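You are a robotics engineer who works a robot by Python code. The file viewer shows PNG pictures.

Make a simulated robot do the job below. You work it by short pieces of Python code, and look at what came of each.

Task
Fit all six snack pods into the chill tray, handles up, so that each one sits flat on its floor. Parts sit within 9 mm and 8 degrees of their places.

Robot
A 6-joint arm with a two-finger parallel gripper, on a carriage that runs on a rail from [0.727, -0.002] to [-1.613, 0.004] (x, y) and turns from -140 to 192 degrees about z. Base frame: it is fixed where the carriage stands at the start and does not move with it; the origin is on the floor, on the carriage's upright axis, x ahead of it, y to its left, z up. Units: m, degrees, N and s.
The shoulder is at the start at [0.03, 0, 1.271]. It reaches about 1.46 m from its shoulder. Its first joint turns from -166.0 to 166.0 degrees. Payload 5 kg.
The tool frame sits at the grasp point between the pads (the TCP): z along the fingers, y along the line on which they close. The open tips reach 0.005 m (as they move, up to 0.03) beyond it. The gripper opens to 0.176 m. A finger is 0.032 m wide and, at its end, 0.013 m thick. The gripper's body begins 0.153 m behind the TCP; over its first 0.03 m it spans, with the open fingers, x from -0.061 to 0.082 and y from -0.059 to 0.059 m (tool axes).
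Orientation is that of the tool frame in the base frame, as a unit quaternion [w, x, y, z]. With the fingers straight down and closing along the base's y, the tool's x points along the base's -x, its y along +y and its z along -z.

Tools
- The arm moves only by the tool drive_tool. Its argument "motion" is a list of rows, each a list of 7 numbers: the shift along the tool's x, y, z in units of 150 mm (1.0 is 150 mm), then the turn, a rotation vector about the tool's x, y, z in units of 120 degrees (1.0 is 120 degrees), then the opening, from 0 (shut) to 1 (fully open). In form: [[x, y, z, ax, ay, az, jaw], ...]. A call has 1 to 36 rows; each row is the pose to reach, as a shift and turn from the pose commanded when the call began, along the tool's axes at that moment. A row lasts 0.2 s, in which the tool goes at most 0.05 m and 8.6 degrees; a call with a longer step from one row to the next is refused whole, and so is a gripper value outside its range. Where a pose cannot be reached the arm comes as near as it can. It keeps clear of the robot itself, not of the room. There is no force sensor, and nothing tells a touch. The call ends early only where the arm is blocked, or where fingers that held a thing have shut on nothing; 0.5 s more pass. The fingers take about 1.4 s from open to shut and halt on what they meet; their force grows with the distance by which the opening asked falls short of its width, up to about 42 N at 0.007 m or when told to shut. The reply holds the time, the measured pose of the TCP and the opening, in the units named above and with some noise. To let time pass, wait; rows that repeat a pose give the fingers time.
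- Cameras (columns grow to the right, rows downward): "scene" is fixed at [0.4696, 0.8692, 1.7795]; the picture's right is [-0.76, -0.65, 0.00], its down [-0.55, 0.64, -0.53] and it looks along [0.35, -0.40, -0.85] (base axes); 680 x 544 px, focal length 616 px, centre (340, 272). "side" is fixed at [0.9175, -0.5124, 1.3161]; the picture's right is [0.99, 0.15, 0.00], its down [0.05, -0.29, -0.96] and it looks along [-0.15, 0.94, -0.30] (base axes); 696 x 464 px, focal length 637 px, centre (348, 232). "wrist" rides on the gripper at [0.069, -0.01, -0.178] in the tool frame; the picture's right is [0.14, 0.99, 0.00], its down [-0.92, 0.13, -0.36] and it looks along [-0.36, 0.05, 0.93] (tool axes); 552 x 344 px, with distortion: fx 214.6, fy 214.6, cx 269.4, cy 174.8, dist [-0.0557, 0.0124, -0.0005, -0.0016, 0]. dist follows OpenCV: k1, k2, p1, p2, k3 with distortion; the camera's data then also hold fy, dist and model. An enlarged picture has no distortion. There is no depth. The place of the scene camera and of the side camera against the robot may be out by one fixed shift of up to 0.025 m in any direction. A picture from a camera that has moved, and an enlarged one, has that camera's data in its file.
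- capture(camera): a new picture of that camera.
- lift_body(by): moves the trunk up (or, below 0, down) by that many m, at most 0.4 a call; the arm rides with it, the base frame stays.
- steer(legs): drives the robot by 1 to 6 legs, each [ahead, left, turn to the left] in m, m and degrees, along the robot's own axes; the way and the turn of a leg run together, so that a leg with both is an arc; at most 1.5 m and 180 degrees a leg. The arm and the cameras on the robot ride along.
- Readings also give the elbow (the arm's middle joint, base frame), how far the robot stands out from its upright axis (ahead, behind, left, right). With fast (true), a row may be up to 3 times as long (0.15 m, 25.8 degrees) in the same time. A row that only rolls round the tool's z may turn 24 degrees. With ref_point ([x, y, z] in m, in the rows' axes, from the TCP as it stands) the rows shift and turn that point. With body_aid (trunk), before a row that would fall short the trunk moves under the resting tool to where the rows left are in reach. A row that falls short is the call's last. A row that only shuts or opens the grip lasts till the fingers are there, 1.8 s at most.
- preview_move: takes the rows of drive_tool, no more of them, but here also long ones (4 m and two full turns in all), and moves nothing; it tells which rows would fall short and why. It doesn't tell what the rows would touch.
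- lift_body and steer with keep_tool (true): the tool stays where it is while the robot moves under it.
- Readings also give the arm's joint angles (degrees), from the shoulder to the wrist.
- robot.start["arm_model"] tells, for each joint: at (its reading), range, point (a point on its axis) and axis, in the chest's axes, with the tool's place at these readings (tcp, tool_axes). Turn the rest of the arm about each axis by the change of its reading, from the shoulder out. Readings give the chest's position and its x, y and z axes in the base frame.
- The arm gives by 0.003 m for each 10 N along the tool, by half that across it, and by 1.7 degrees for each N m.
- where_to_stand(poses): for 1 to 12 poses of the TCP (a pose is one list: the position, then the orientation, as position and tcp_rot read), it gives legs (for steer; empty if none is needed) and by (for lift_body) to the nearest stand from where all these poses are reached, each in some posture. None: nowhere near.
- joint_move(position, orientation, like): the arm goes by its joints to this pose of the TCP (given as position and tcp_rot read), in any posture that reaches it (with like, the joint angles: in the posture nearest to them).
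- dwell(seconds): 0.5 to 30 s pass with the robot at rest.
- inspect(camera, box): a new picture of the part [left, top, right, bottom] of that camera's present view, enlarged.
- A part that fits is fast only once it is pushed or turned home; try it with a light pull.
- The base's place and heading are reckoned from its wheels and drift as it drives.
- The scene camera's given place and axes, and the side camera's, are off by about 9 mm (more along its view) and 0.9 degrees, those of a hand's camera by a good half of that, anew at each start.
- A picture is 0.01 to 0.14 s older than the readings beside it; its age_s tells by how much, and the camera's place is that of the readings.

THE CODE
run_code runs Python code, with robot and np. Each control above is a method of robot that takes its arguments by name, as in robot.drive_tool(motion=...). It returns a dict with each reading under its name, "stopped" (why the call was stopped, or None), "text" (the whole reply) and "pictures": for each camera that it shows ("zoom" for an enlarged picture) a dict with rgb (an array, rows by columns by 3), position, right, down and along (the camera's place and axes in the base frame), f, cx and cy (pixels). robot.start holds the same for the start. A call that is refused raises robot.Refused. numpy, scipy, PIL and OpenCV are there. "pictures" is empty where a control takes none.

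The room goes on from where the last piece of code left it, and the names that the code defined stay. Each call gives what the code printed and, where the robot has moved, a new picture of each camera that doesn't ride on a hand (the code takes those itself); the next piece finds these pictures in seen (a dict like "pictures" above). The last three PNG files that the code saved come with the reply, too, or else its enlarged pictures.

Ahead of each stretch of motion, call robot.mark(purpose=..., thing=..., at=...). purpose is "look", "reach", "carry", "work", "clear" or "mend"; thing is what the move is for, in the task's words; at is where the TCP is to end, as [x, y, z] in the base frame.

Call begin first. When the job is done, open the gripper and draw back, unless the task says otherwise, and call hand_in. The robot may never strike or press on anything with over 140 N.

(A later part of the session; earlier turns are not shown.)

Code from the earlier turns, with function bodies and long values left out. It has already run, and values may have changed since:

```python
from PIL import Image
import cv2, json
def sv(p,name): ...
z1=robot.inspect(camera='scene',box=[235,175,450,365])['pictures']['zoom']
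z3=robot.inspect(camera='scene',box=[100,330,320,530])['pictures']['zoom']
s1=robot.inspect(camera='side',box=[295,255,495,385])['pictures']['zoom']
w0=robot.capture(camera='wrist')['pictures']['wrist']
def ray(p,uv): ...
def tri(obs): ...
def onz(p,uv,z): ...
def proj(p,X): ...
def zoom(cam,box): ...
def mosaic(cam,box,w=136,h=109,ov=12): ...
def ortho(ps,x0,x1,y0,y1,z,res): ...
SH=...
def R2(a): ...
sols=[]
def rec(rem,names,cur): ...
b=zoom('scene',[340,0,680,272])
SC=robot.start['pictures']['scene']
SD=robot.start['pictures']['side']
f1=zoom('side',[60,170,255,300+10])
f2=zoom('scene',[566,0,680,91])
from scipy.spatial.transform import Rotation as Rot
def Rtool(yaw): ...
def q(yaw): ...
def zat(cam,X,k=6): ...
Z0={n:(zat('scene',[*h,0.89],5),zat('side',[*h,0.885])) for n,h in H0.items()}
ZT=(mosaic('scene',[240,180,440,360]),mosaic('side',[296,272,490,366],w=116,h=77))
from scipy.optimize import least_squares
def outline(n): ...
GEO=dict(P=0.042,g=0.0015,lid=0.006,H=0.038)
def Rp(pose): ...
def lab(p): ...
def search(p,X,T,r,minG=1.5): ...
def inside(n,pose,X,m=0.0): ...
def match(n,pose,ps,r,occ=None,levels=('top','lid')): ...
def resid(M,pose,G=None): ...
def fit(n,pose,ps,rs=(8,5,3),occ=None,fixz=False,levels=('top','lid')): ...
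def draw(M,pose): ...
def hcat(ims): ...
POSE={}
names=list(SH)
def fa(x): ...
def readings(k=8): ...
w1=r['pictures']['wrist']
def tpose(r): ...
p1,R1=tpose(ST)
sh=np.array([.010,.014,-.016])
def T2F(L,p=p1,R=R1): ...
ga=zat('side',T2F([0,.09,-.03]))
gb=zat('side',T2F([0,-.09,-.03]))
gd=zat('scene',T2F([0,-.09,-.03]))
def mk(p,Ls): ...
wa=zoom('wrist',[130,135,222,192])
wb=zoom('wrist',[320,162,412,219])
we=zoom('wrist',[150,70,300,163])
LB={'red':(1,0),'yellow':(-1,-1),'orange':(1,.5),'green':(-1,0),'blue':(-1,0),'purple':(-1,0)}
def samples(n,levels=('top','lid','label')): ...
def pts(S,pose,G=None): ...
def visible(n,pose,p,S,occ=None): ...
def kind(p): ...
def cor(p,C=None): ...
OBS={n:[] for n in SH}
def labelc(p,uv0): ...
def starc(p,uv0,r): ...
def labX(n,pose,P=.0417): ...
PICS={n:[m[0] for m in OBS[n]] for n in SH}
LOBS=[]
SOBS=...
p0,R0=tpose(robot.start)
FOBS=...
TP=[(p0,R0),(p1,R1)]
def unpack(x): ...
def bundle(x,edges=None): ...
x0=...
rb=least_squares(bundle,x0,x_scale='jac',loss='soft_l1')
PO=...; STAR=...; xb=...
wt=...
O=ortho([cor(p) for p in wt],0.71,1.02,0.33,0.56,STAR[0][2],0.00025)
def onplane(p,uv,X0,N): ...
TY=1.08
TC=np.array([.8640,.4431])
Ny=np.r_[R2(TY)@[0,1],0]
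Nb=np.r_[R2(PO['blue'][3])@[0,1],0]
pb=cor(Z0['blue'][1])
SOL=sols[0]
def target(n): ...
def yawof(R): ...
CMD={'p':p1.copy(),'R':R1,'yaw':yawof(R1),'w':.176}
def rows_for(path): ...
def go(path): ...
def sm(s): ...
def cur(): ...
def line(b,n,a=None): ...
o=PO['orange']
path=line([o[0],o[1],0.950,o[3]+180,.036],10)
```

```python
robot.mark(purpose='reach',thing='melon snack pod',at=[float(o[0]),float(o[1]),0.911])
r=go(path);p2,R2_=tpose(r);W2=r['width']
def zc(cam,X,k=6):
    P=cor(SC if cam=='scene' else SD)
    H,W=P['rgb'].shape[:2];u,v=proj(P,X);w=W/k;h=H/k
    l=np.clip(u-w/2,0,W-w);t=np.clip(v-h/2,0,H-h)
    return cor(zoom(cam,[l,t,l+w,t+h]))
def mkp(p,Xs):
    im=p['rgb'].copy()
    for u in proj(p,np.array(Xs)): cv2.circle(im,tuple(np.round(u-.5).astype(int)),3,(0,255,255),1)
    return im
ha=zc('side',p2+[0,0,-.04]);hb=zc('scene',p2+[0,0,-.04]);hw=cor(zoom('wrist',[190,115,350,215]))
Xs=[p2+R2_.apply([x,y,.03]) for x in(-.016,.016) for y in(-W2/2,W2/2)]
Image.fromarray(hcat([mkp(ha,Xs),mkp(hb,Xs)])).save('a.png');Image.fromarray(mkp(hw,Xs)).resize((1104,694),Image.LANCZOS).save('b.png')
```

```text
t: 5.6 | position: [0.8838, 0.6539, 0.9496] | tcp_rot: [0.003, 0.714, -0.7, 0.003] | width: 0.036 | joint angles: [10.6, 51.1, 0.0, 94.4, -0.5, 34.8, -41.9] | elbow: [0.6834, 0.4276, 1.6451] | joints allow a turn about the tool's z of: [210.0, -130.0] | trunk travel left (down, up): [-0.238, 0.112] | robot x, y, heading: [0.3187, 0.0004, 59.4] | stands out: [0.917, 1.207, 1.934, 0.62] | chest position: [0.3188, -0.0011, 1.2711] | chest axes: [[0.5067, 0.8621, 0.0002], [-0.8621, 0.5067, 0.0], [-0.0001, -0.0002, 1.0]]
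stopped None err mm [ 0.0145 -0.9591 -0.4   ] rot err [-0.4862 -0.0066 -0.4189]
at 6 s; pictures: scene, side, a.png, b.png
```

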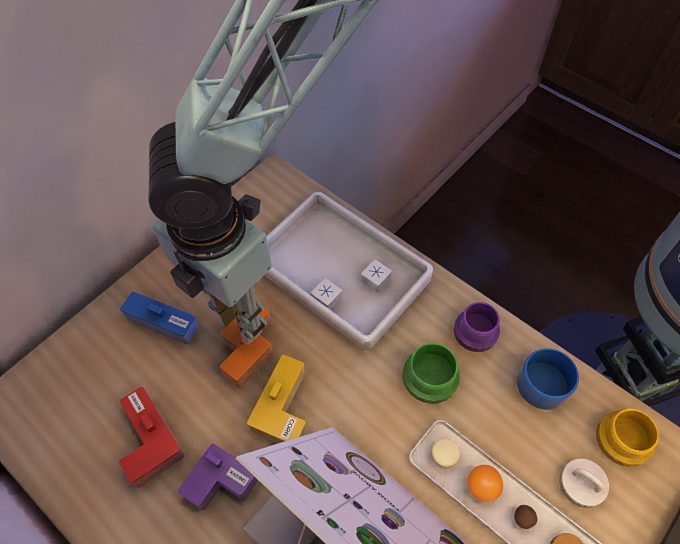

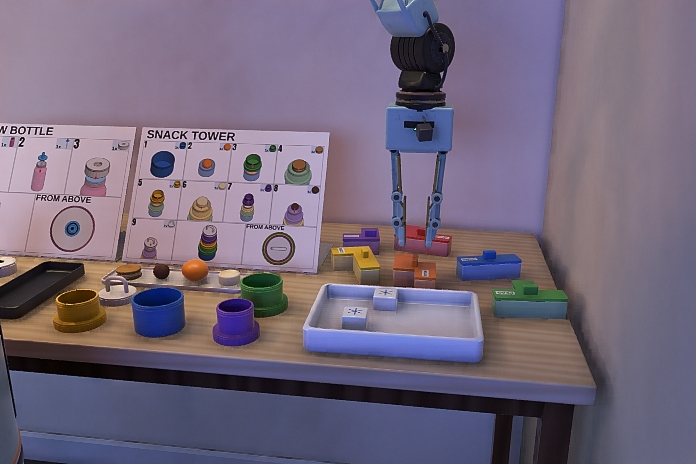

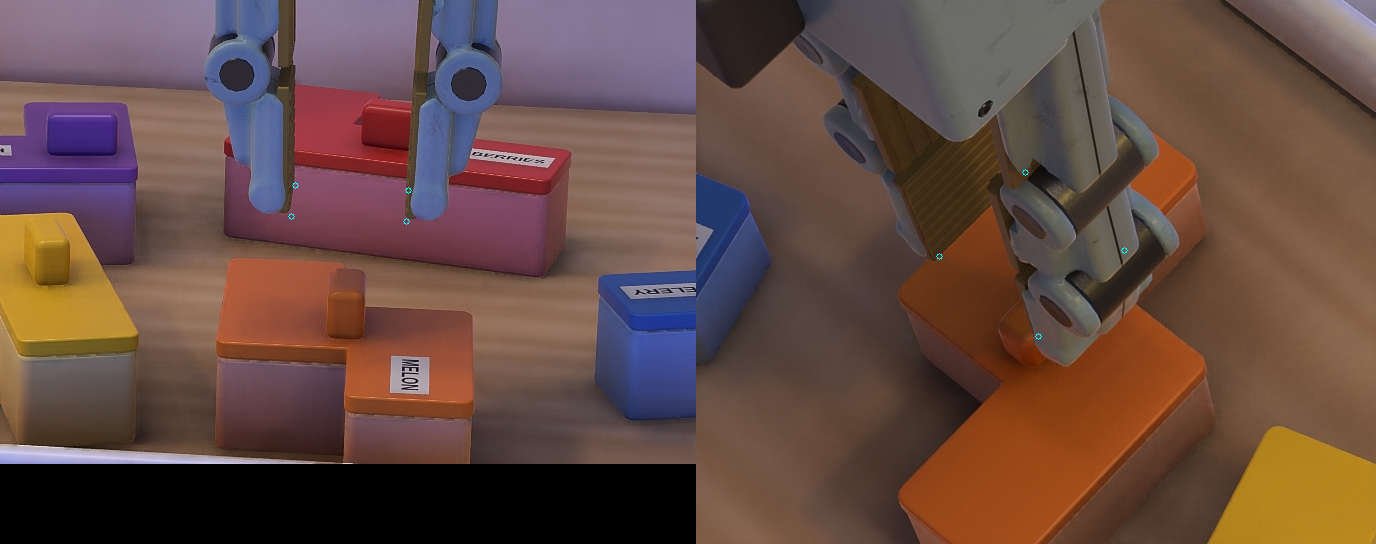

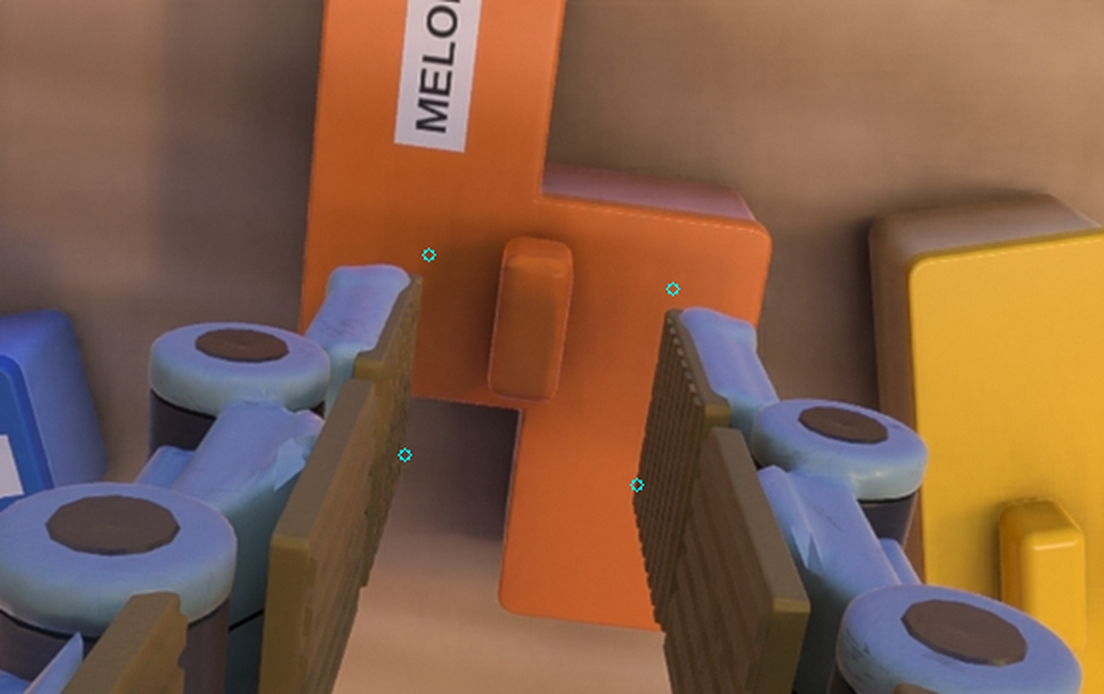

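```python
for w,(p,R) in((w0,TP[0]),(w1,TP[1]),(hw['raw'],(p2,R2_))):
    print(R.inv().apply(w['position']-p),R.inv().apply(w['along']),R.inv().apply(w['right']))
print(np.round(bundle(xb),1))
hw2=cor(robot.capture(camera='wrist')['pictures']['wrist']);print(hw2['raw']['position'],hw['raw']['position'],hw2['raw']['along'],hw['raw']['along'])
Image.fromarray(mkp(hw2,Xs)).resize((1104,688),Image.LANCZOS).save('b.png')
im=hw['rgb'].copy()
for n in('orange','yellow','blue'):
    for u in proj(hw,pts(samples(n,('top','label')),PO[n])[0]): cv2.circle(im,tuple(np.round(u-.5).astype(int)),1,(0,255,255),-1)
Image.fromarray(im).resize((1104,694),Image.LANCZOS).save('a.png')
```

```text
[ 0.0686 -0.0092 -0.1769] [-0.3586  0.0502  0.9321] [0.1397 0.9902 0.0003]
[ 0.0699 -0.0088 -0.1763] [-0.3572  0.0478  0.9328] [0.1377 0.9904 0.002 ]
[ 0.0684 -0.0097 -0.1767] [-0.3628  0.0497  0.9306] [0.1392 0.9903 0.0014]
[ 0.9  0.4 -0.1  0.1  0.   0.6  1.5  0.3  0.2  0.1  0.1 -0.8 -0.4 -0.5 -0.1  0.3 -1.1 -0.8  1.   0.6 -0.2  0.2 -0.2 -0.2  0.6 -0.1  0.7  0.7  0.
 -0.4  0.  -0.7 -0.8 -0.1 -0.3  0.   0.3 -0.  -2.6 -0.2 -0.1 -0.6  0.6  0.9 -1.6 -0.2 -0.2  0.2  1.   0.4 -0.6 -0.1 -0.4  0.1 -0.7 -0.1 -0.1 -0.2
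  0.8 -1.1 -1.  -0.4 -0.6 -0.6  0.8 -0.3 -0.3  0.2 -1.2 -0.3  0.3 -0.3  0.1  0.1  0.1  0.   0.6 -0.4  0.6 -1.8  1.3 -0.6  0.2 -1.5  0.3 -0.7 -0.3
  0.1 -1.1 -0.3 -0.6  2.1  0.  -0.1  0.3 -0.3  0.1  0.2 -0.1 -0.4  0.2]
[0.8948 0.5872 1.1269] [0.8948 0.5872 1.1269] [-0.0568  0.3538 -0.9336] [-0.0568  0.3538 -0.9336]
at 6 s; pictures: b.png, a.png
```

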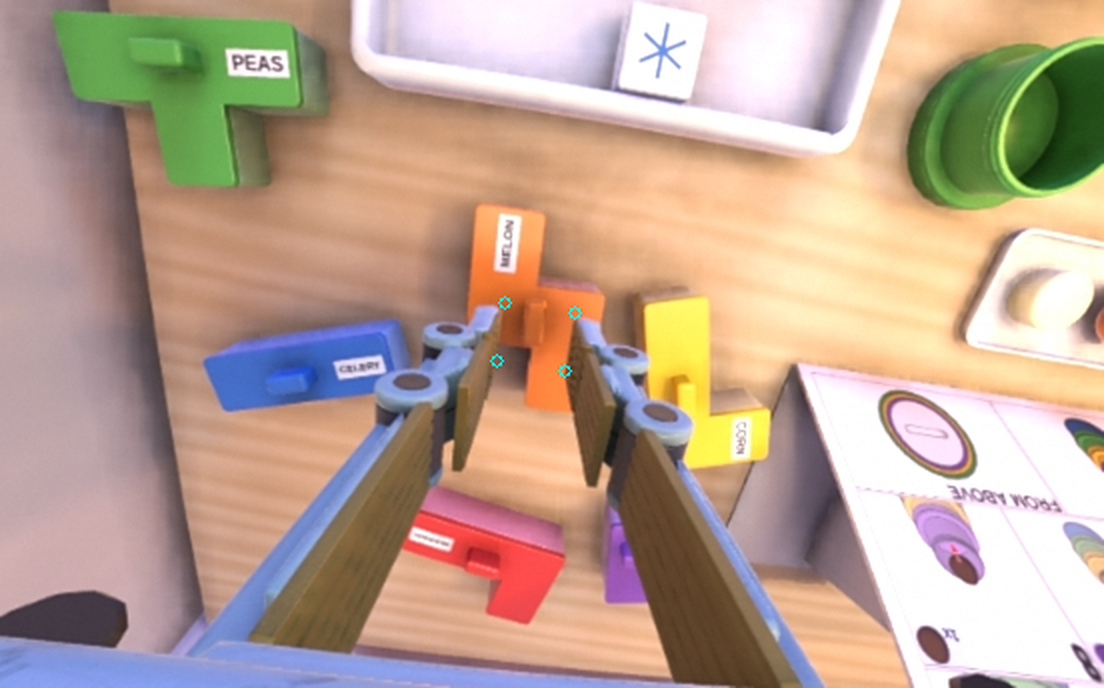

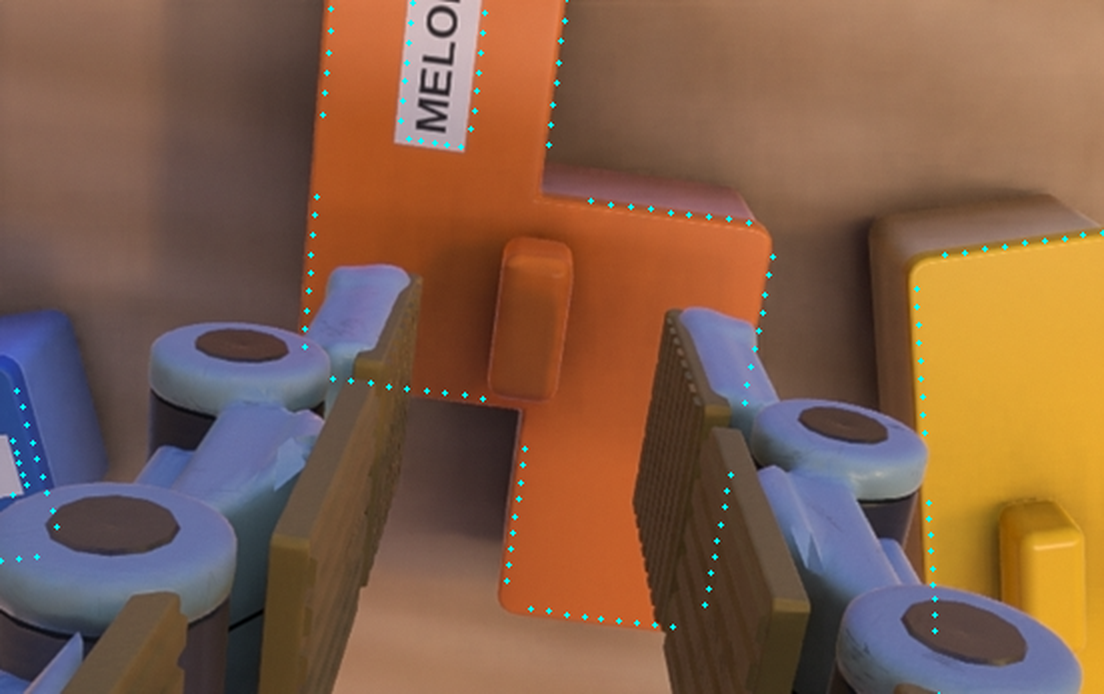

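```python
ZG=0.9110
a_=np.array([o[0],o[1],ZG,o[3]+180,.036])
r=go(line(a_,4)+[np.r_[a_[:4],0]]);pg,Rg=tpose(r)
def occ_hand(p,R,w):
    Ri=R.as_matrix()
    def f(X):
        L=(X-p)@Ri;ay=np.abs(L[:,1])
        m=(np.abs(L[:,0])<.020)&(ay>w/2-.003)&(ay<w/2+.018)&(L[:,2]<.033)&(L[:,2]>-.16)
        m|=(np.abs(L[:,0])<.021)&(ay>w/2-.003)&(ay<w/2+.034)&(L[:,2]<.0)&(L[:,2]>-.16)
        m|=(L[:,0]>-.064)&(L[:,0]<.044)&(ay<.062)&(L[:,2]<-.15)&(L[:,2]>-.4)
        return m
    return f
def views(X):
    w=cor(robot.capture(camera='wrist')['pictures']['wrist']);u,v=proj(w,X)
    return [zc('scene',X,4.5),zc('side',X,5.5),cor(zoom('wrist',[u-135,v-85,u+135,v+85]))]
V=views(o[:3])
po,M,e=fit('orange',np.r_[o,0,0],V[:2],rs=(6,4,3),occ=occ_hand(pg,Rg,r['width']));print(po,e,o)
Image.fromarray(draw(M,po)).save('a.png');sv(V[2],'b.png')
```

```text
t: 7.5 | position: [0.8839, 0.6546, 0.9106] | tcp_rot: [0.002, 0.717, -0.697, 0.002] | width: 0.012 | joint angles: [10.6, 53.8, 0.0, 94.4, -0.5, 32.0, -42.3] | elbow: [0.6963, 0.4383, 1.6201] | joints allow a turn about the tool's z of: [210.0, -130.0] | trunk travel left (down, up): [-0.238, 0.112] | robot x, y, heading: [0.3187, 0.0004, 59.4] | stands out: [0.917, 1.207, 1.934, 0.62] | chest position: [0.319, -0.001, 1.2711] | chest axes: [[0.5067, 0.8621, 0.0], [-0.8621, 0.5067, 0.0], [0.0, 0.0, 1.0]]
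stopped None err mm [ 0.1145 -0.2591 -0.4   ] rot err [-0.3241 -0.0044  0.0672]
[  0.8832   0.6546   0.8779 -88.1655   0.3972  -0.3224] (136, 0.38) [  0.8838   0.6549   0.8777 -88.4465]
at 8 s; pictures: scene, side, a.png, b.png
```

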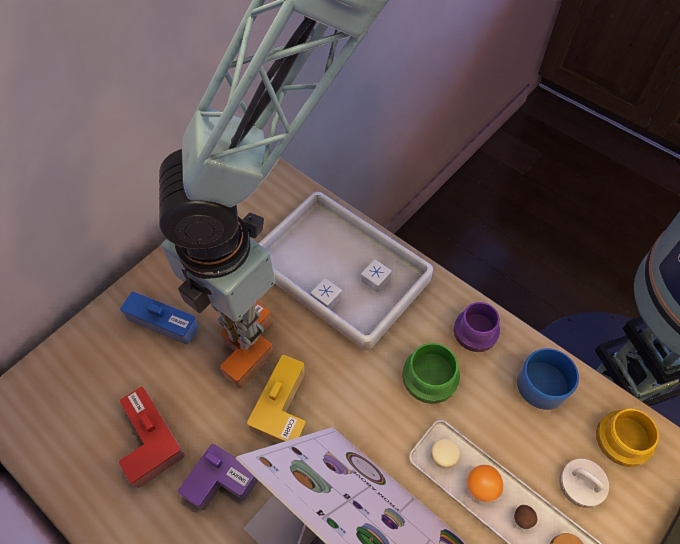

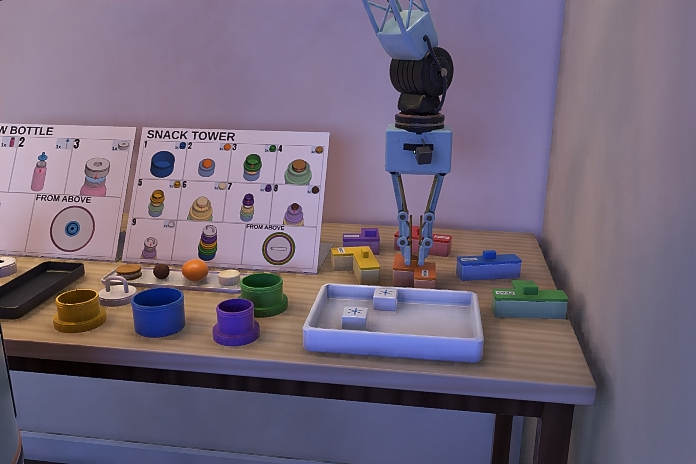

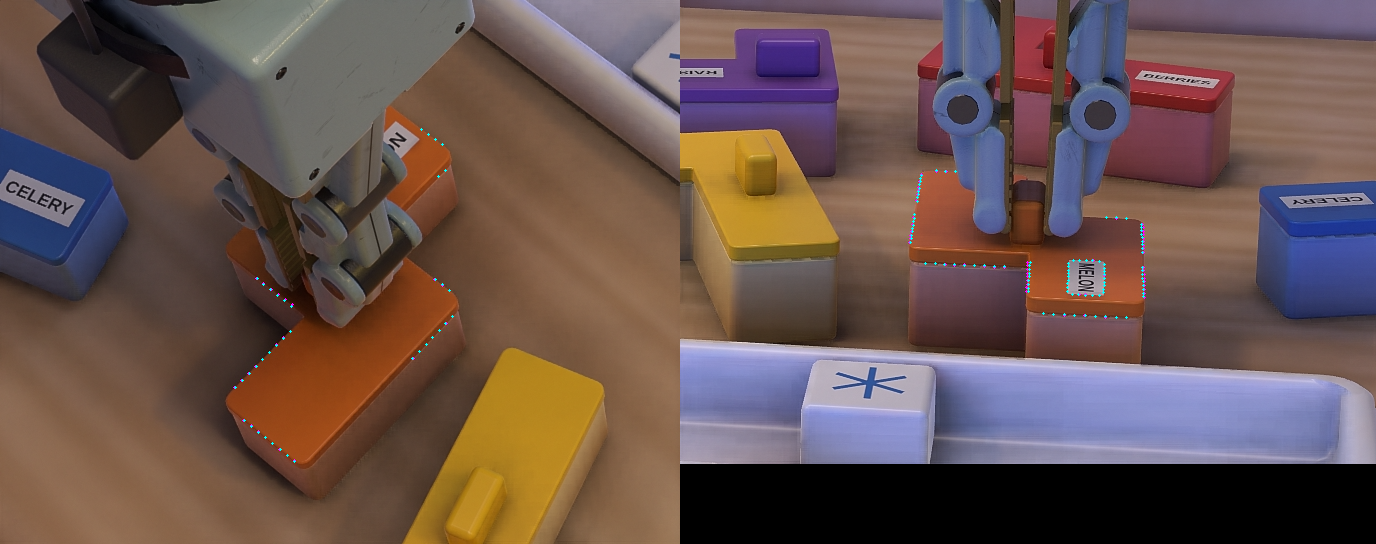

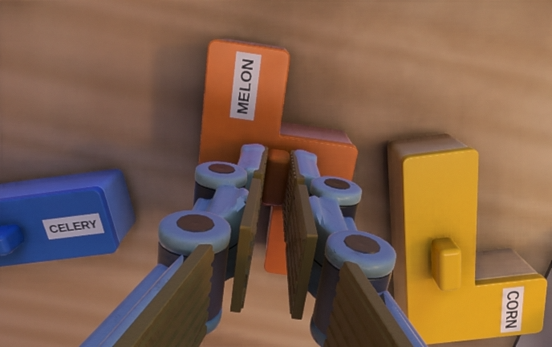

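```python
def trap(n,ramp=2.5):
    v=np.minimum(1,np.minimum(np.arange(n)+.7,np.arange(n)[::-1]+.7)/ramp);return np.cumsum(v)/v.sum()
def arch(b,zc_,pre=2,up=4,post=1,down=3,wl=None):
    a=cur();b=np.array(b,float);n=4
    while True:
        s=trap(n);ds=np.diff(np.r_[0,s]).max()
        if ds*abs(b[3]-a[3])<=8.3 and ds*np.linalg.norm(b[:2]-a[:2])<=.040:break
        n+=1
    s=np.r_[np.zeros(pre),s,np.ones(post)];N=len(s);P=[]
    for k in range(1,N+1):
        x=a+(b-a)*s[k-1];x[2]=a[2]+(zc_-a[2])*sm(k/up)+(b[2]-zc_)*sm((k-(N-down))/down);x[4]=b[4];P.append(x)
    return P
NOW={n:PO[n].copy() for n in names}
def cloud(n):
    return pts(samples(n,('bot',)),np.zeros(4))[0]
def body(n,pose):
    P=GEO['P'];L=[[ (c[0]+i)*P,(c[1]+j)*P,z] for c in SH[n] for i in np.linspace(-.465,.465,9) for j in np.linspace(-.465,.465,9) for z in np.linspace(-.038,0,6)]
    L+=[[x,y,z] for x in np.linspace(-.013,.013,6) for y in(-.006,0,.006) for z in(.008,.016)]
    return Rp(pose).apply(L)+pose[:3]
from scipy.spatial import cKDTree
tr=[[x,y] for x in np.arange(-.134,.135,.003) for y in(-.092,-.087,.087,.092)]+[[x,y] for y in np.arange(-.092,.093,.003) for x in(-.134,-.129,.129,.134)]
tr+=[[(c[0]-2.5)*.042+i,(c[1]-1.5)*.042+j] for c in((1,1),(2,3)) for i in np.linspace(-.0195,.0195,9) for j in np.linspace(-.0195,.0195,9)]
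TRAY=np.vstack([np.c_[np.array(tr)@R2(TY).T+TC,np.full(len(tr),z)] for z in(.88,.87,.86,.85)])
SIGN=np.array([[x,.667+.15*s,.846+.259*s] for x in np.arange(.5,.690,.0047) for s in np.linspace(0,1,70)])
HAND=np.array([[x,y,z] for x in np.linspace(-.041,.041,9) for y in np.linspace(-.059,.059,13) for z in np.linspace(-.24,-.153,10)]+[[-.063,y,z] for y in np.linspace(-.03,.03,7) for z in np.linspace(-.23,-.16,8)]+[[.092,y,z] for y in np.linspace(-.03,.01,5) for z in np.linspace(-.21,-.17,5)]+[[x,y,z] for x in(-.018,.018) for y in(-.05,.05) for z in np.linspace(-.15,0,16)])
def check(path,n=None,dyaw=0):
    P=np.array([cur()]+list(path));print('rows',len(path),'max step',np.linalg.norm(np.diff(P[:,:3],axis=0),axis=1).max().round(4),np.abs(np.diff(P[:,3])).max().round(2))
    P=np.array([P[i]+(P[i+1]-P[i])*t for i in range(len(P)-1) for t in(.5,1)])
    T=cKDTree(np.vstack([body(m,NOW[m]) for m in names if m!=n]+[TRAY,SIGN]));TS=cKDTree(SIGN);d=[];ds=[];xm=[]
    for x in P:
        h=Rtool(x[3]).apply(HAND)+x[:3];ds.append(TS.query(h)[0].min())
        if n: B=body(n,np.r_[x[:2],x[2]-.033,x[3]+dyaw])
        else: B=Rtool(x[3]).apply([[i,s*(x[4]/2+j),.03] for i in np.linspace(-.016,.016,7) for s in(-1,1) for j in(0,.007,.013)])+x[:3]
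        d.append(T.query(B)[0].min());xm.append(max(h[:,0].max(),B[:,0].max()))
    print('gap mm',np.round(np.array(d)*1e3).astype(int),'hand-sign',round(min(ds),3),'max x',round(max(xm),3))
t=target('orange');path=arch([t[0],t[1],0.959,TY,0],0.980);check(path,'orange',180)
robot.mark(purpose='carry',thing='melon snack pod',at=[float(t[0]),float(t[1]),0.925])
r=go(path)
def measure(n,r,dyaw,guess=None,rs=(10,6,4,3)):
    p,R=tpose(r);g=np.r_[p+R.apply([0,0,.033]),yawof(R)+dyaw,0,0] if guess is None else np.r_[guess[:4],0,0]
    V=views(g[:3]);oh=occ_hand(p,R,r['width'])
    def occ(X):
        m=oh(X)
        if X[:,2].min()<.912:
            for k in names:
                if k!=n and np.linalg.norm(NOW[k][:2]-g[:2])<.25:m|=inside(k,NOW[k],X,0.0)
        return m
    po,M,e=fit(n,g[:4],V[:2],rs=rs,occ=occ);print('fixed 4dof',po,e)
    po6,M6,e=fit(n,np.r_[po,0,0],V[:2],rs=(5,3),occ=occ);print('fixed 6dof',po6,e)
    pw,Mw,e=fit(n,po,V[2:],rs=(8,5,3),occ=occ,fixz=True);print('wrist',pw,e)
    t=target(n)
    for nm,x in(('fixed',po),('wrist',pw)):print(nm,'off target mm',((x[:2]-t[:2])*1e3).round(1),'deg',round((x[3]-t[3]+90)%180-90,2))
    Image.fromarray(draw(M,po)).save('a.png')
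    im=draw(Mw,pw)
    for u in proj(V[2],np.array(STAR)): cv2.circle(im,tuple(np.round(u-.5).astype(int)),2,(255,0,0),-1)
    Image.fromarray(im).resize((1104,694),Image.LANCZOS).save('b.png')
    return po,po6,pw,V
po,po6,pw,V=measure('orange',r,180)
```

```text
rows 16 max step 0.0244 8.29
gap mm [24 25 24 25 26 32 36 41 37 31 29 29 29 29 29 29 29 29 29 29 29 29 29 29 30 30 27 24 19 14 12  9] hand-sign 0.149 max x 0.99
t: 11.2 | position: [0.9269, 0.4455, 0.9573] | tcp_rot: [-0.001, -0.009, 1.0, -0.001] | width: 0.012 | joint angles: [24.3, 44.9, 0.0, 110.4, -0.1, 24.9, 34.2] | elbow: [0.734, 0.3093, 1.6989] | joints allow a turn about the tool's z of: [130.0, -200.0] | trunk travel left (down, up): [-0.238, 0.112] | robot x, y, heading: [0.3187, 0.0004, 59.4] | stands out: [0.764, 1.207, 1.934, 0.62] | chest position: [0.319, -0.0011, 1.2711] | chest axes: [[0.5067, 0.8621, 0.0001], [-0.8621, 0.5067, 0.0001], [0.0, -0.0001, 1.0]]
stopped None err mm [ 0.0612  1.2154 -1.7   ] rot err [-0.1157  0.1135 -0.0487]
fixed 4dof [  0.9258   0.4462   0.9248 181.0167] (178, 0.29)
fixed 6dof [  0.9258   0.4461   0.925  180.8735   0.2655  -0.1167] (192, 0.31)
wrist [  0.9275   0.4433   0.9248 180.3433] (58, 0.33)
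fixed off target mm [-1.  2.] deg -0.06
wrist off target mm [ 0.6 -1. ] deg -0.74
at 11 s; pictures: scene, side, a.png, b.png
```

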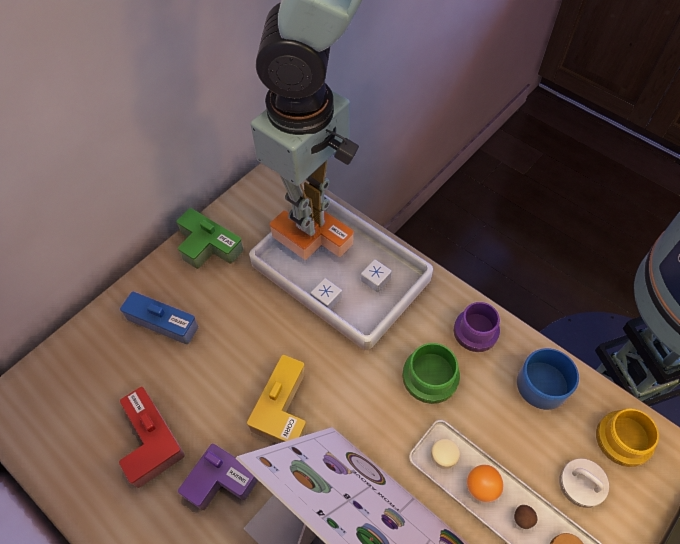

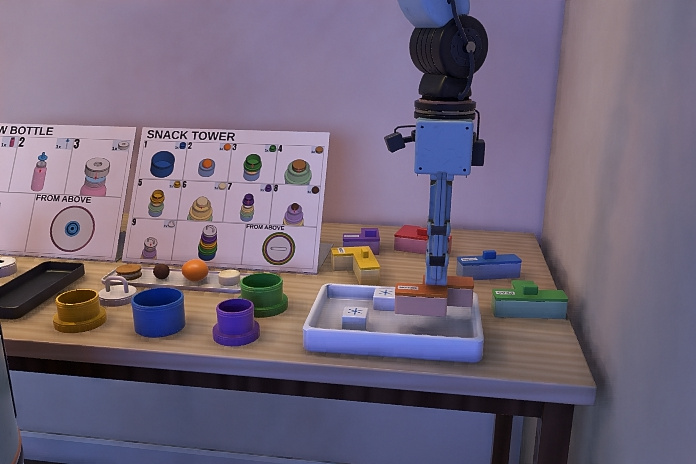

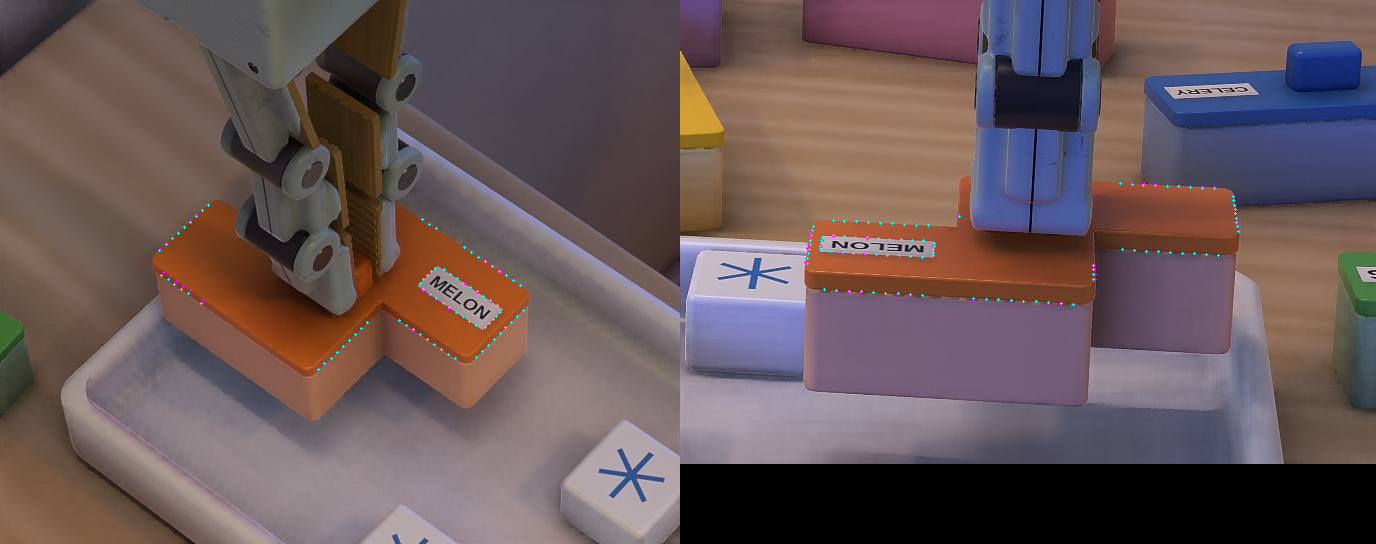

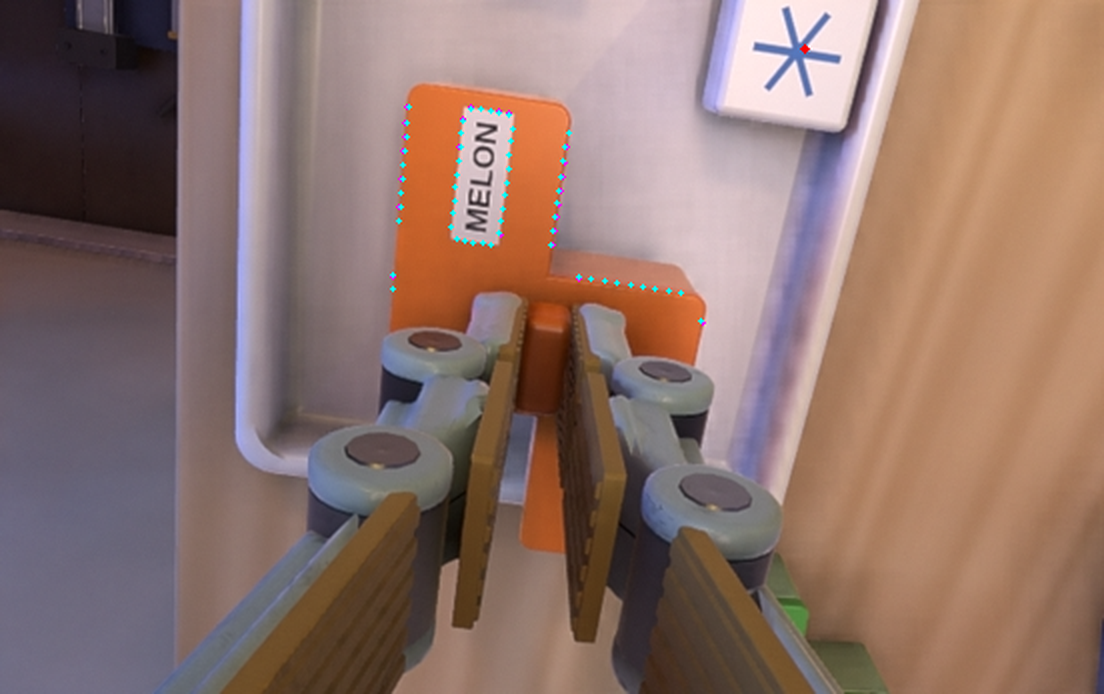

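```python
def lower(dx,dy,dyaw,z,n=6):
    a=cur();P=[]
    for k in range(1,n+1):
        x=a.copy();s=sm(k/1.5);x[0]+=dx*s*1e-3;x[1]+=dy*s*1e-3;x[3]+=dyaw*s;x[2]+=(z-a[2])*sm(k/n);P.append(x)
    return go(P)
r=lower(.7,-1.5,.1,0.9250)
po,po6,pw,V=measure('orange',r,180)
```

```text
t: 12.8 | position: [0.9259, 0.4425, 0.9236] | tcp_rot: [-0.002, -0.009, 1.0, -0.001] | width: 0.012 | joint angles: [24.5, 47.5, 0.0, 110.5, 0.1, 22.2, 33.9] | elbow: [0.7502, 0.3202, 1.6764] | joints allow a turn about the tool's z of: [140.0, -200.0] | trunk travel left (down, up): [-0.238, 0.112] | robot x, y, heading: [0.3187, 0.0004, 59.4] | stands out: [0.763, 1.207, 1.934, 0.62] | chest position: [0.3191, -0.001, 1.2711] | chest axes: [[0.5067, 0.8621, 0.0], [-0.8621, 0.5067, 0.0001], [0.0001, 0.0, 1.0]]
stopped None err mm [-1.6388 -0.2846 -1.4   ] rot err [-0.1169  0.228  -0.1487]
fixed 4dof [  0.9257   0.4448   0.8917 181.0253] (182, 0.29)
fixed 6dof [  0.9257   0.4446   0.8919 180.9022   0.2695  -0.0849] (187, 0.27)
wrist [  0.9271   0.4426   0.8917 180.8767] (52, 0.17)
fixed off target mm [-1.1  0.5] deg -0.05
wrist off target mm [ 0.2 -1.7] deg -0.2
at 13 s; pictures: scene, side, a.png, b.png
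```

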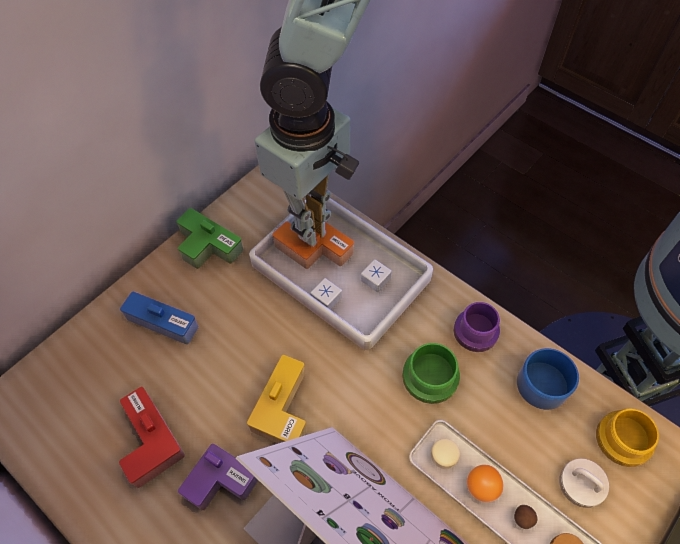

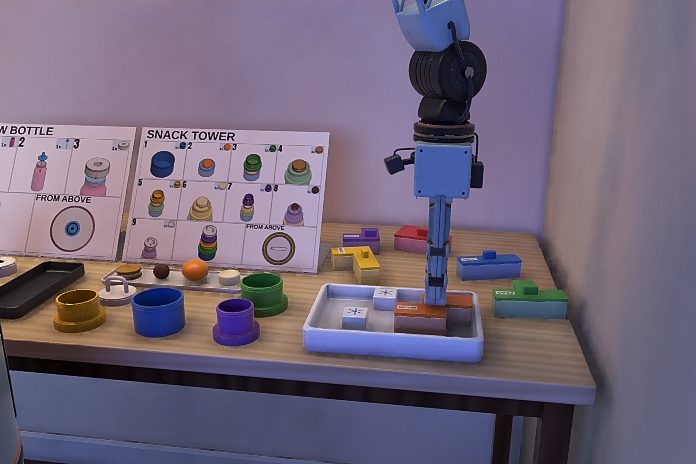

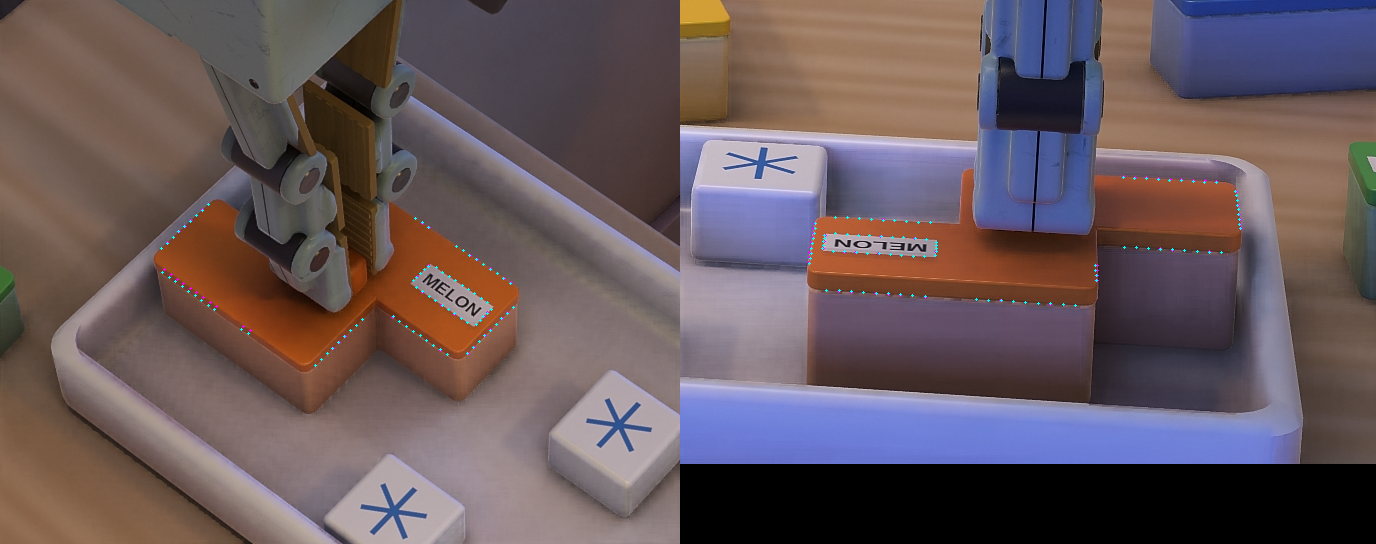

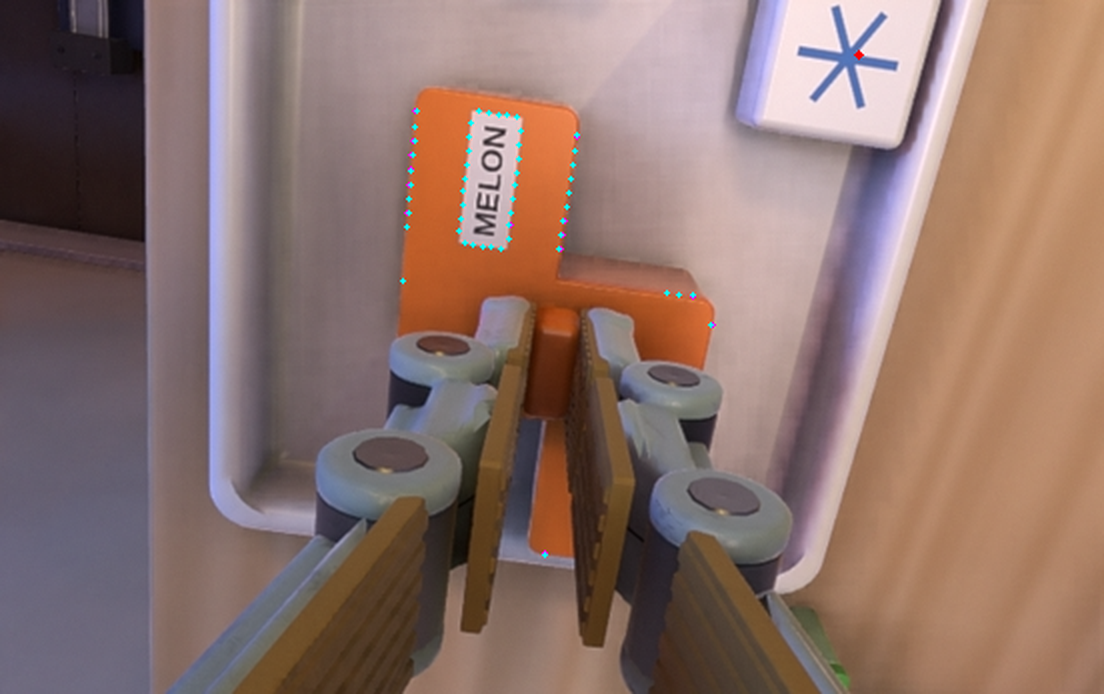

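```python
NOW['orange']=po.copy()
NAME={'orange':'melon','blue':'celery','green':'peas','red':'berries','purple':'raisins','yellow':'corn'}
def release(n):
    robot.mark(purpose='clear',thing=NAME[n]+' snack pod',at=[float(v) for v in CMD['p']])
    return go([np.r_[cur()[:4],.036]])
def reach_path(n,dyaw):
    o=NOW[n];b=np.array([o[0],o[1],ZG,o[3]+dyaw,.036])
    return arch(b,0.975,pre=1,up=3,post=2,down=5)+[np.r_[b[:4],0]]
def grab(n,dyaw):
    path=reach_path(n,dyaw);check(path)
    robot.mark(purpose='reach',thing=NAME[n]+' snack pod',at=[float(v) for v in path[-1][:3]])
    return go(path)
def recheck(n,r):
    p,R=tpose(r);oh=occ_hand(p,R,r['width']);g=NOW[n]
    def occ(X):
        m=oh(X)
        if X[:,2].min()<.912:
            for k in names:
                if k!=n and np.linalg.norm(NOW[k][:2]-g[:2])<.25:m|=inside(k,NOW[k],X,0.0)
        return m
    V=[zc('scene',g[:3],4.5),zc('side',g[:3],5.5)]
    po,M,e=fit(n,g,V,rs=(5,4,3),occ=occ);t=target(n)
    print(n,po,e,'off mm',((po[:2]-t[:2])*1e3).round(1),'deg',round((po[3]-t[3]+90)%180-90,2));NOW[n]=po;return M,po
release('orange')
r=grab('blue',0)
M_,p_=recheck('orange',r);Image.fromarray(draw(M_,p_)).save('c.png')
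po,po6,pw,V=measure('blue',r,0,NOW['blue'],rs=(6,4,3));print(NOW['blue'])
```

```text
t: 13.5 | position: [0.9258, 0.4424, 0.9236] | tcp_rot: [-0.002, -0.009, 1.0, -0.001] | width: 0.0358 | joint angles: [24.5, 47.5, 0.0, 110.5, 0.1, 22.2, 33.9] | elbow: [0.7502, 0.3202, 1.6764] | joints allow a turn about the tool's z of: [140.0, -200.0] | trunk travel left (down, up): [-0.238, 0.112] | robot x, y, heading: [0.3187, 0.0004, 59.4] | stands out: [0.763, 1.207, 1.934, 0.62] | chest position: [0.319, -0.001, 1.2711] | chest axes: [[0.5067, 0.8621, 0.0], [-0.8621, 0.5067, 0.0], [0.0, 0.0, 1.0]]
stopped None err mm [-1.7388 -0.3846 -1.4   ] rot err [-0.1169  0.228  -0.1487]
rows 14 max step 0.0376 2.03
gap mm [10 10 15 25 31 37 39 46 54 60 65 66 70 74 67 57 48 45 37 29 21 16 12 10  7  4  3  3] hand-sign 0.265 max x 1.097
t: 17.2 | position: [1.0284, 0.7166, 0.9089] | tcp_rot: [-0.001, -0.15, 0.989, -0.003] | width: 0.0118 | joint angles: [14.6, 63.4, 0.0, 68.3, -0.3, 48.7, 28.0] | elbow: [0.7614, 0.4491, 1.5241] | joints allow a turn about the tool's z of: [140.0, -200.0] | trunk travel left (down, up): [-0.238, 0.112] | robot x, y, heading: [0.3187, 0.0004, 59.4] | stands out: [1.049, 1.207, 1.934, 0.62] | chest position: [0.319, -0.001, 1.2711] | chest axes: [[0.5067, 0.8621, 0.0], [-0.8621, 0.5067, 0.0], [0.0, 0.0, 1.0]]
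stopped None err mm [-0.0219 -1.1176 -2.1   ] rot err [-0.357   0.0617 -0.0214]
orange [  0.9256   0.4448   0.8916 181.2072] (206, 0.24) off mm [-1.2  0.5] deg 0.13
fixed 4dof [ 1.0278  0.7198  0.8777 17.65  ] (145, 0.18)
fixed 6dof [ 1.0278  0.7197  0.8777 17.5762 -0.0062 -0.0584] (144, 0.15)
wrist [ 1.0292  0.7172  0.8777 17.3058] (47, 0.06)
fixed off target mm [102.1 212.7] deg 16.57
wrist off target mm [103.5 210. ] deg 16.23
[ 1.0284  0.7177  0.8777 17.2699]
at 17 s; pictures: scene, side, c.png, a.png, b.png
```

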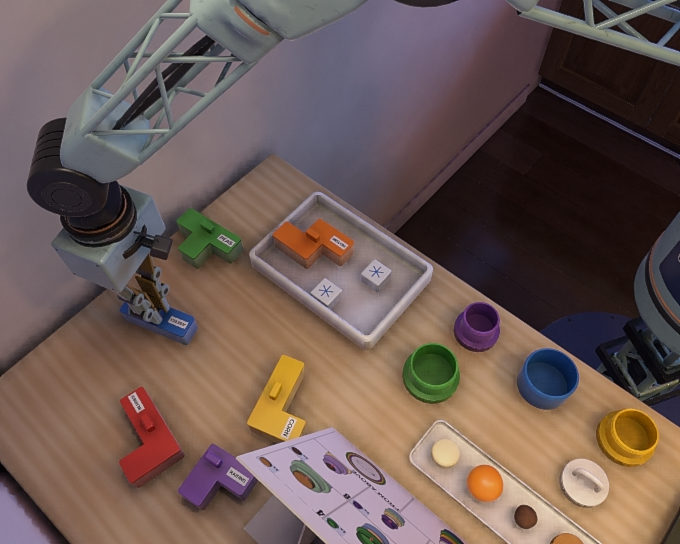

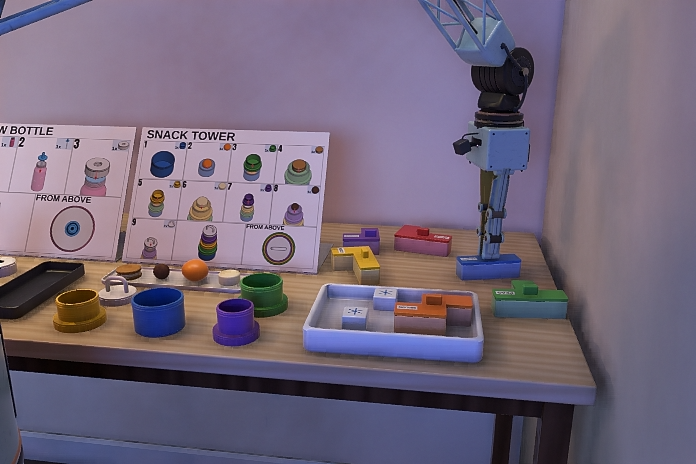

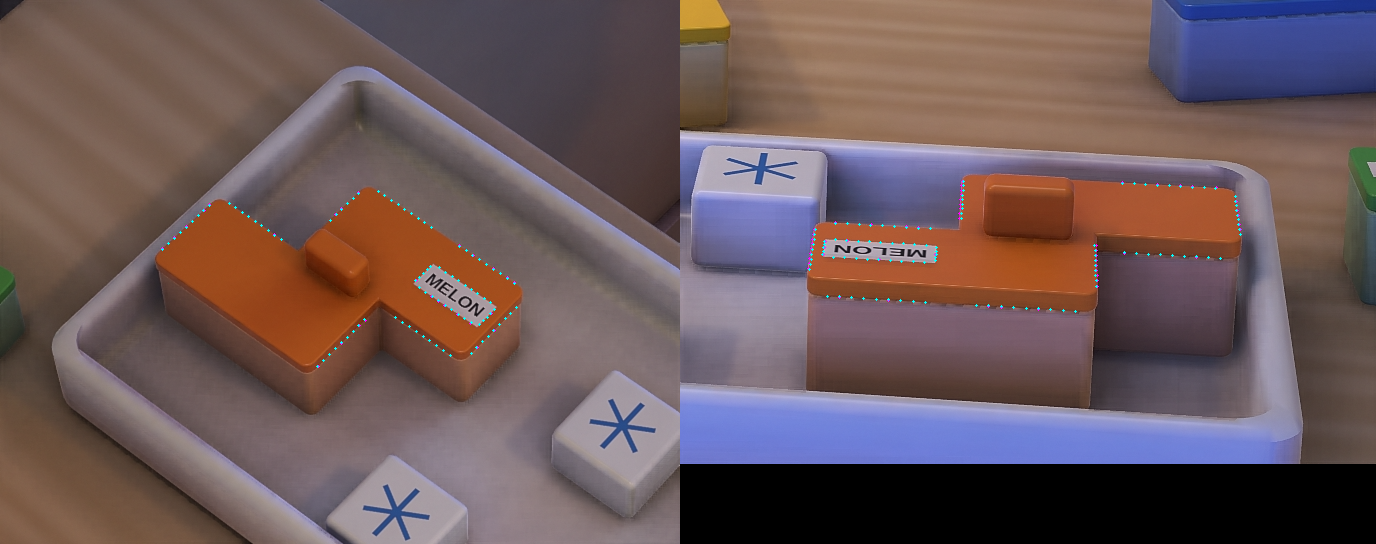

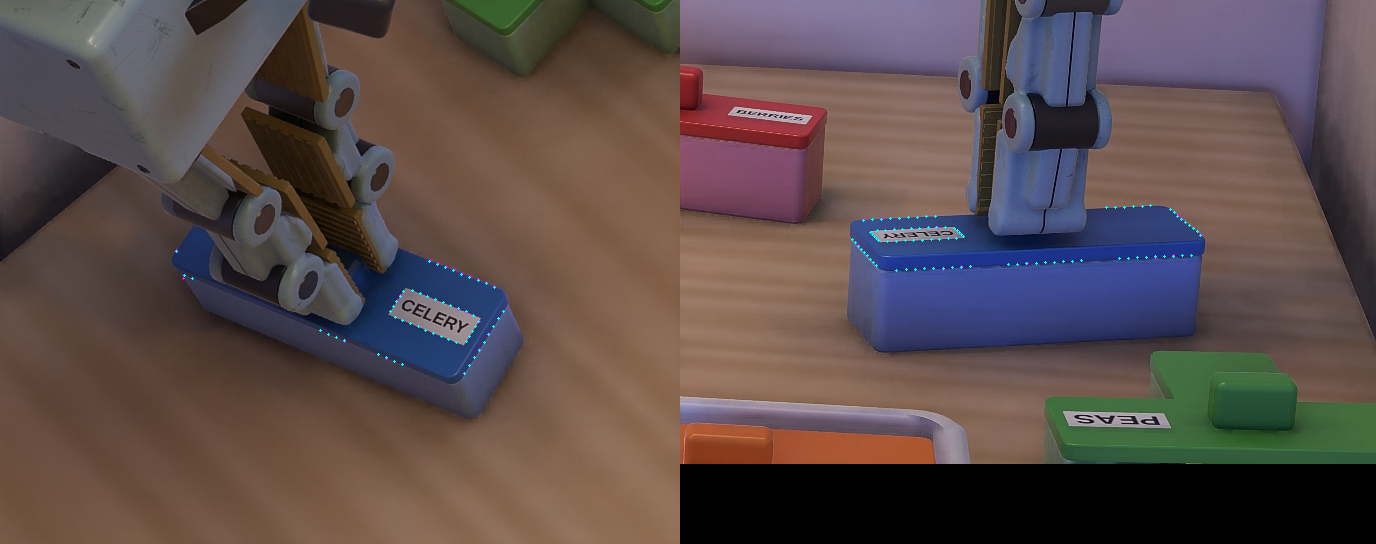

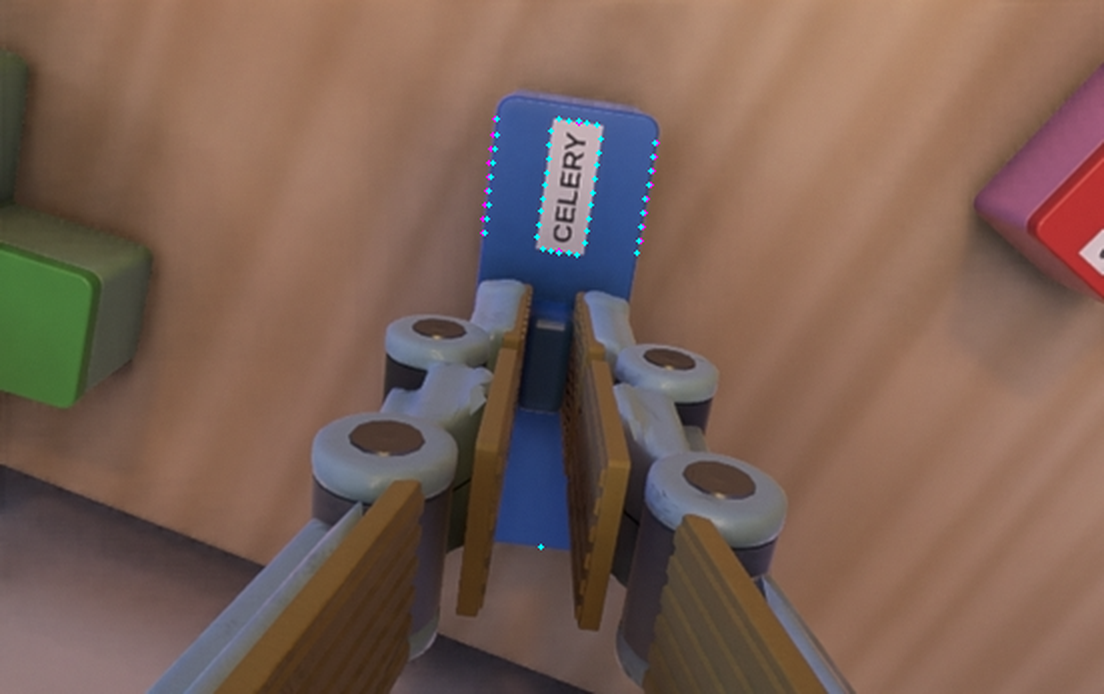

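```python
BIAS=np.array([.0010,-.0020])
def carry(n,yaw,dyaw,off=(0,0),zc_=0.992,zh=0.968,**kw):
    t=target(n)[:2]+BIAS+np.array(off)*1e-3
    path=arch([t[0],t[1],zh,yaw,0],zc_,**kw);check(path,n,dyaw);return path
def docarry(n,path):
    robot.mark(purpose='carry',thing=NAME[n]+' snack pod',at=[float(path[-1][0]),float(path[-1][1]),0.925]);return go(path)
path=carry('blue',TY-.2,0,off=(-.4,0),zc_=0.980,pre=1)
r=docarry('blue',path)
po,po6,pw,V=measure('blue',r,0)
```

```text
rows 10 max step 0.0413 2.77
gap mm [97 97 93 89 79 71 58 47 37 38 38 31 29 29 27 18 13  9  7  5] hand-sign 0.266 max x 1.097
t: 19.6 | position: [0.9267, 0.5027, 0.9683] | tcp_rot: [-0.002, -0.005, 1.0, -0.002] | width: 0.0118 | joint angles: [20.7, 45.8, 0.0, 105.3, 0.0, 29.1, 38.2] | elbow: [0.7202, 0.3381, 1.6899] | joints allow a turn about the tool's z of: [130.0, -210.0] | trunk travel left (down, up): [-0.238, 0.112] | robot x, y, heading: [0.3187, 0.0004, 59.4] | stands out: [0.815, 1.207, 1.934, 0.62] | chest position: [0.3192, -0.0008, 1.271] | chest axes: [[0.5067, 0.8621, -0.0003], [-0.8621, 0.5067, 0.0], [0.0002, 0.0002, 1.0]]
stopped None err mm [ 0.4458 -2.4235  0.3   ] rot err [-0.2309  0.2274 -0.307 ]
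fixed 4dof [0.9278 0.5061 0.9358 0.9528] (164, 0.17)
fixed 6dof [0.9278 0.5061 0.9359 0.9467 0.3151 0.0022] (162, 0.13)
wrist [0.9288 0.5034 0.9358 0.7841] (46, 0.09)
fixed off target mm [ 2.1 -1. ] deg -0.13
wrist off target mm [ 3.2 -3.7] deg -0.3
at 20 s; pictures: scene, side, a.png, b.png
```

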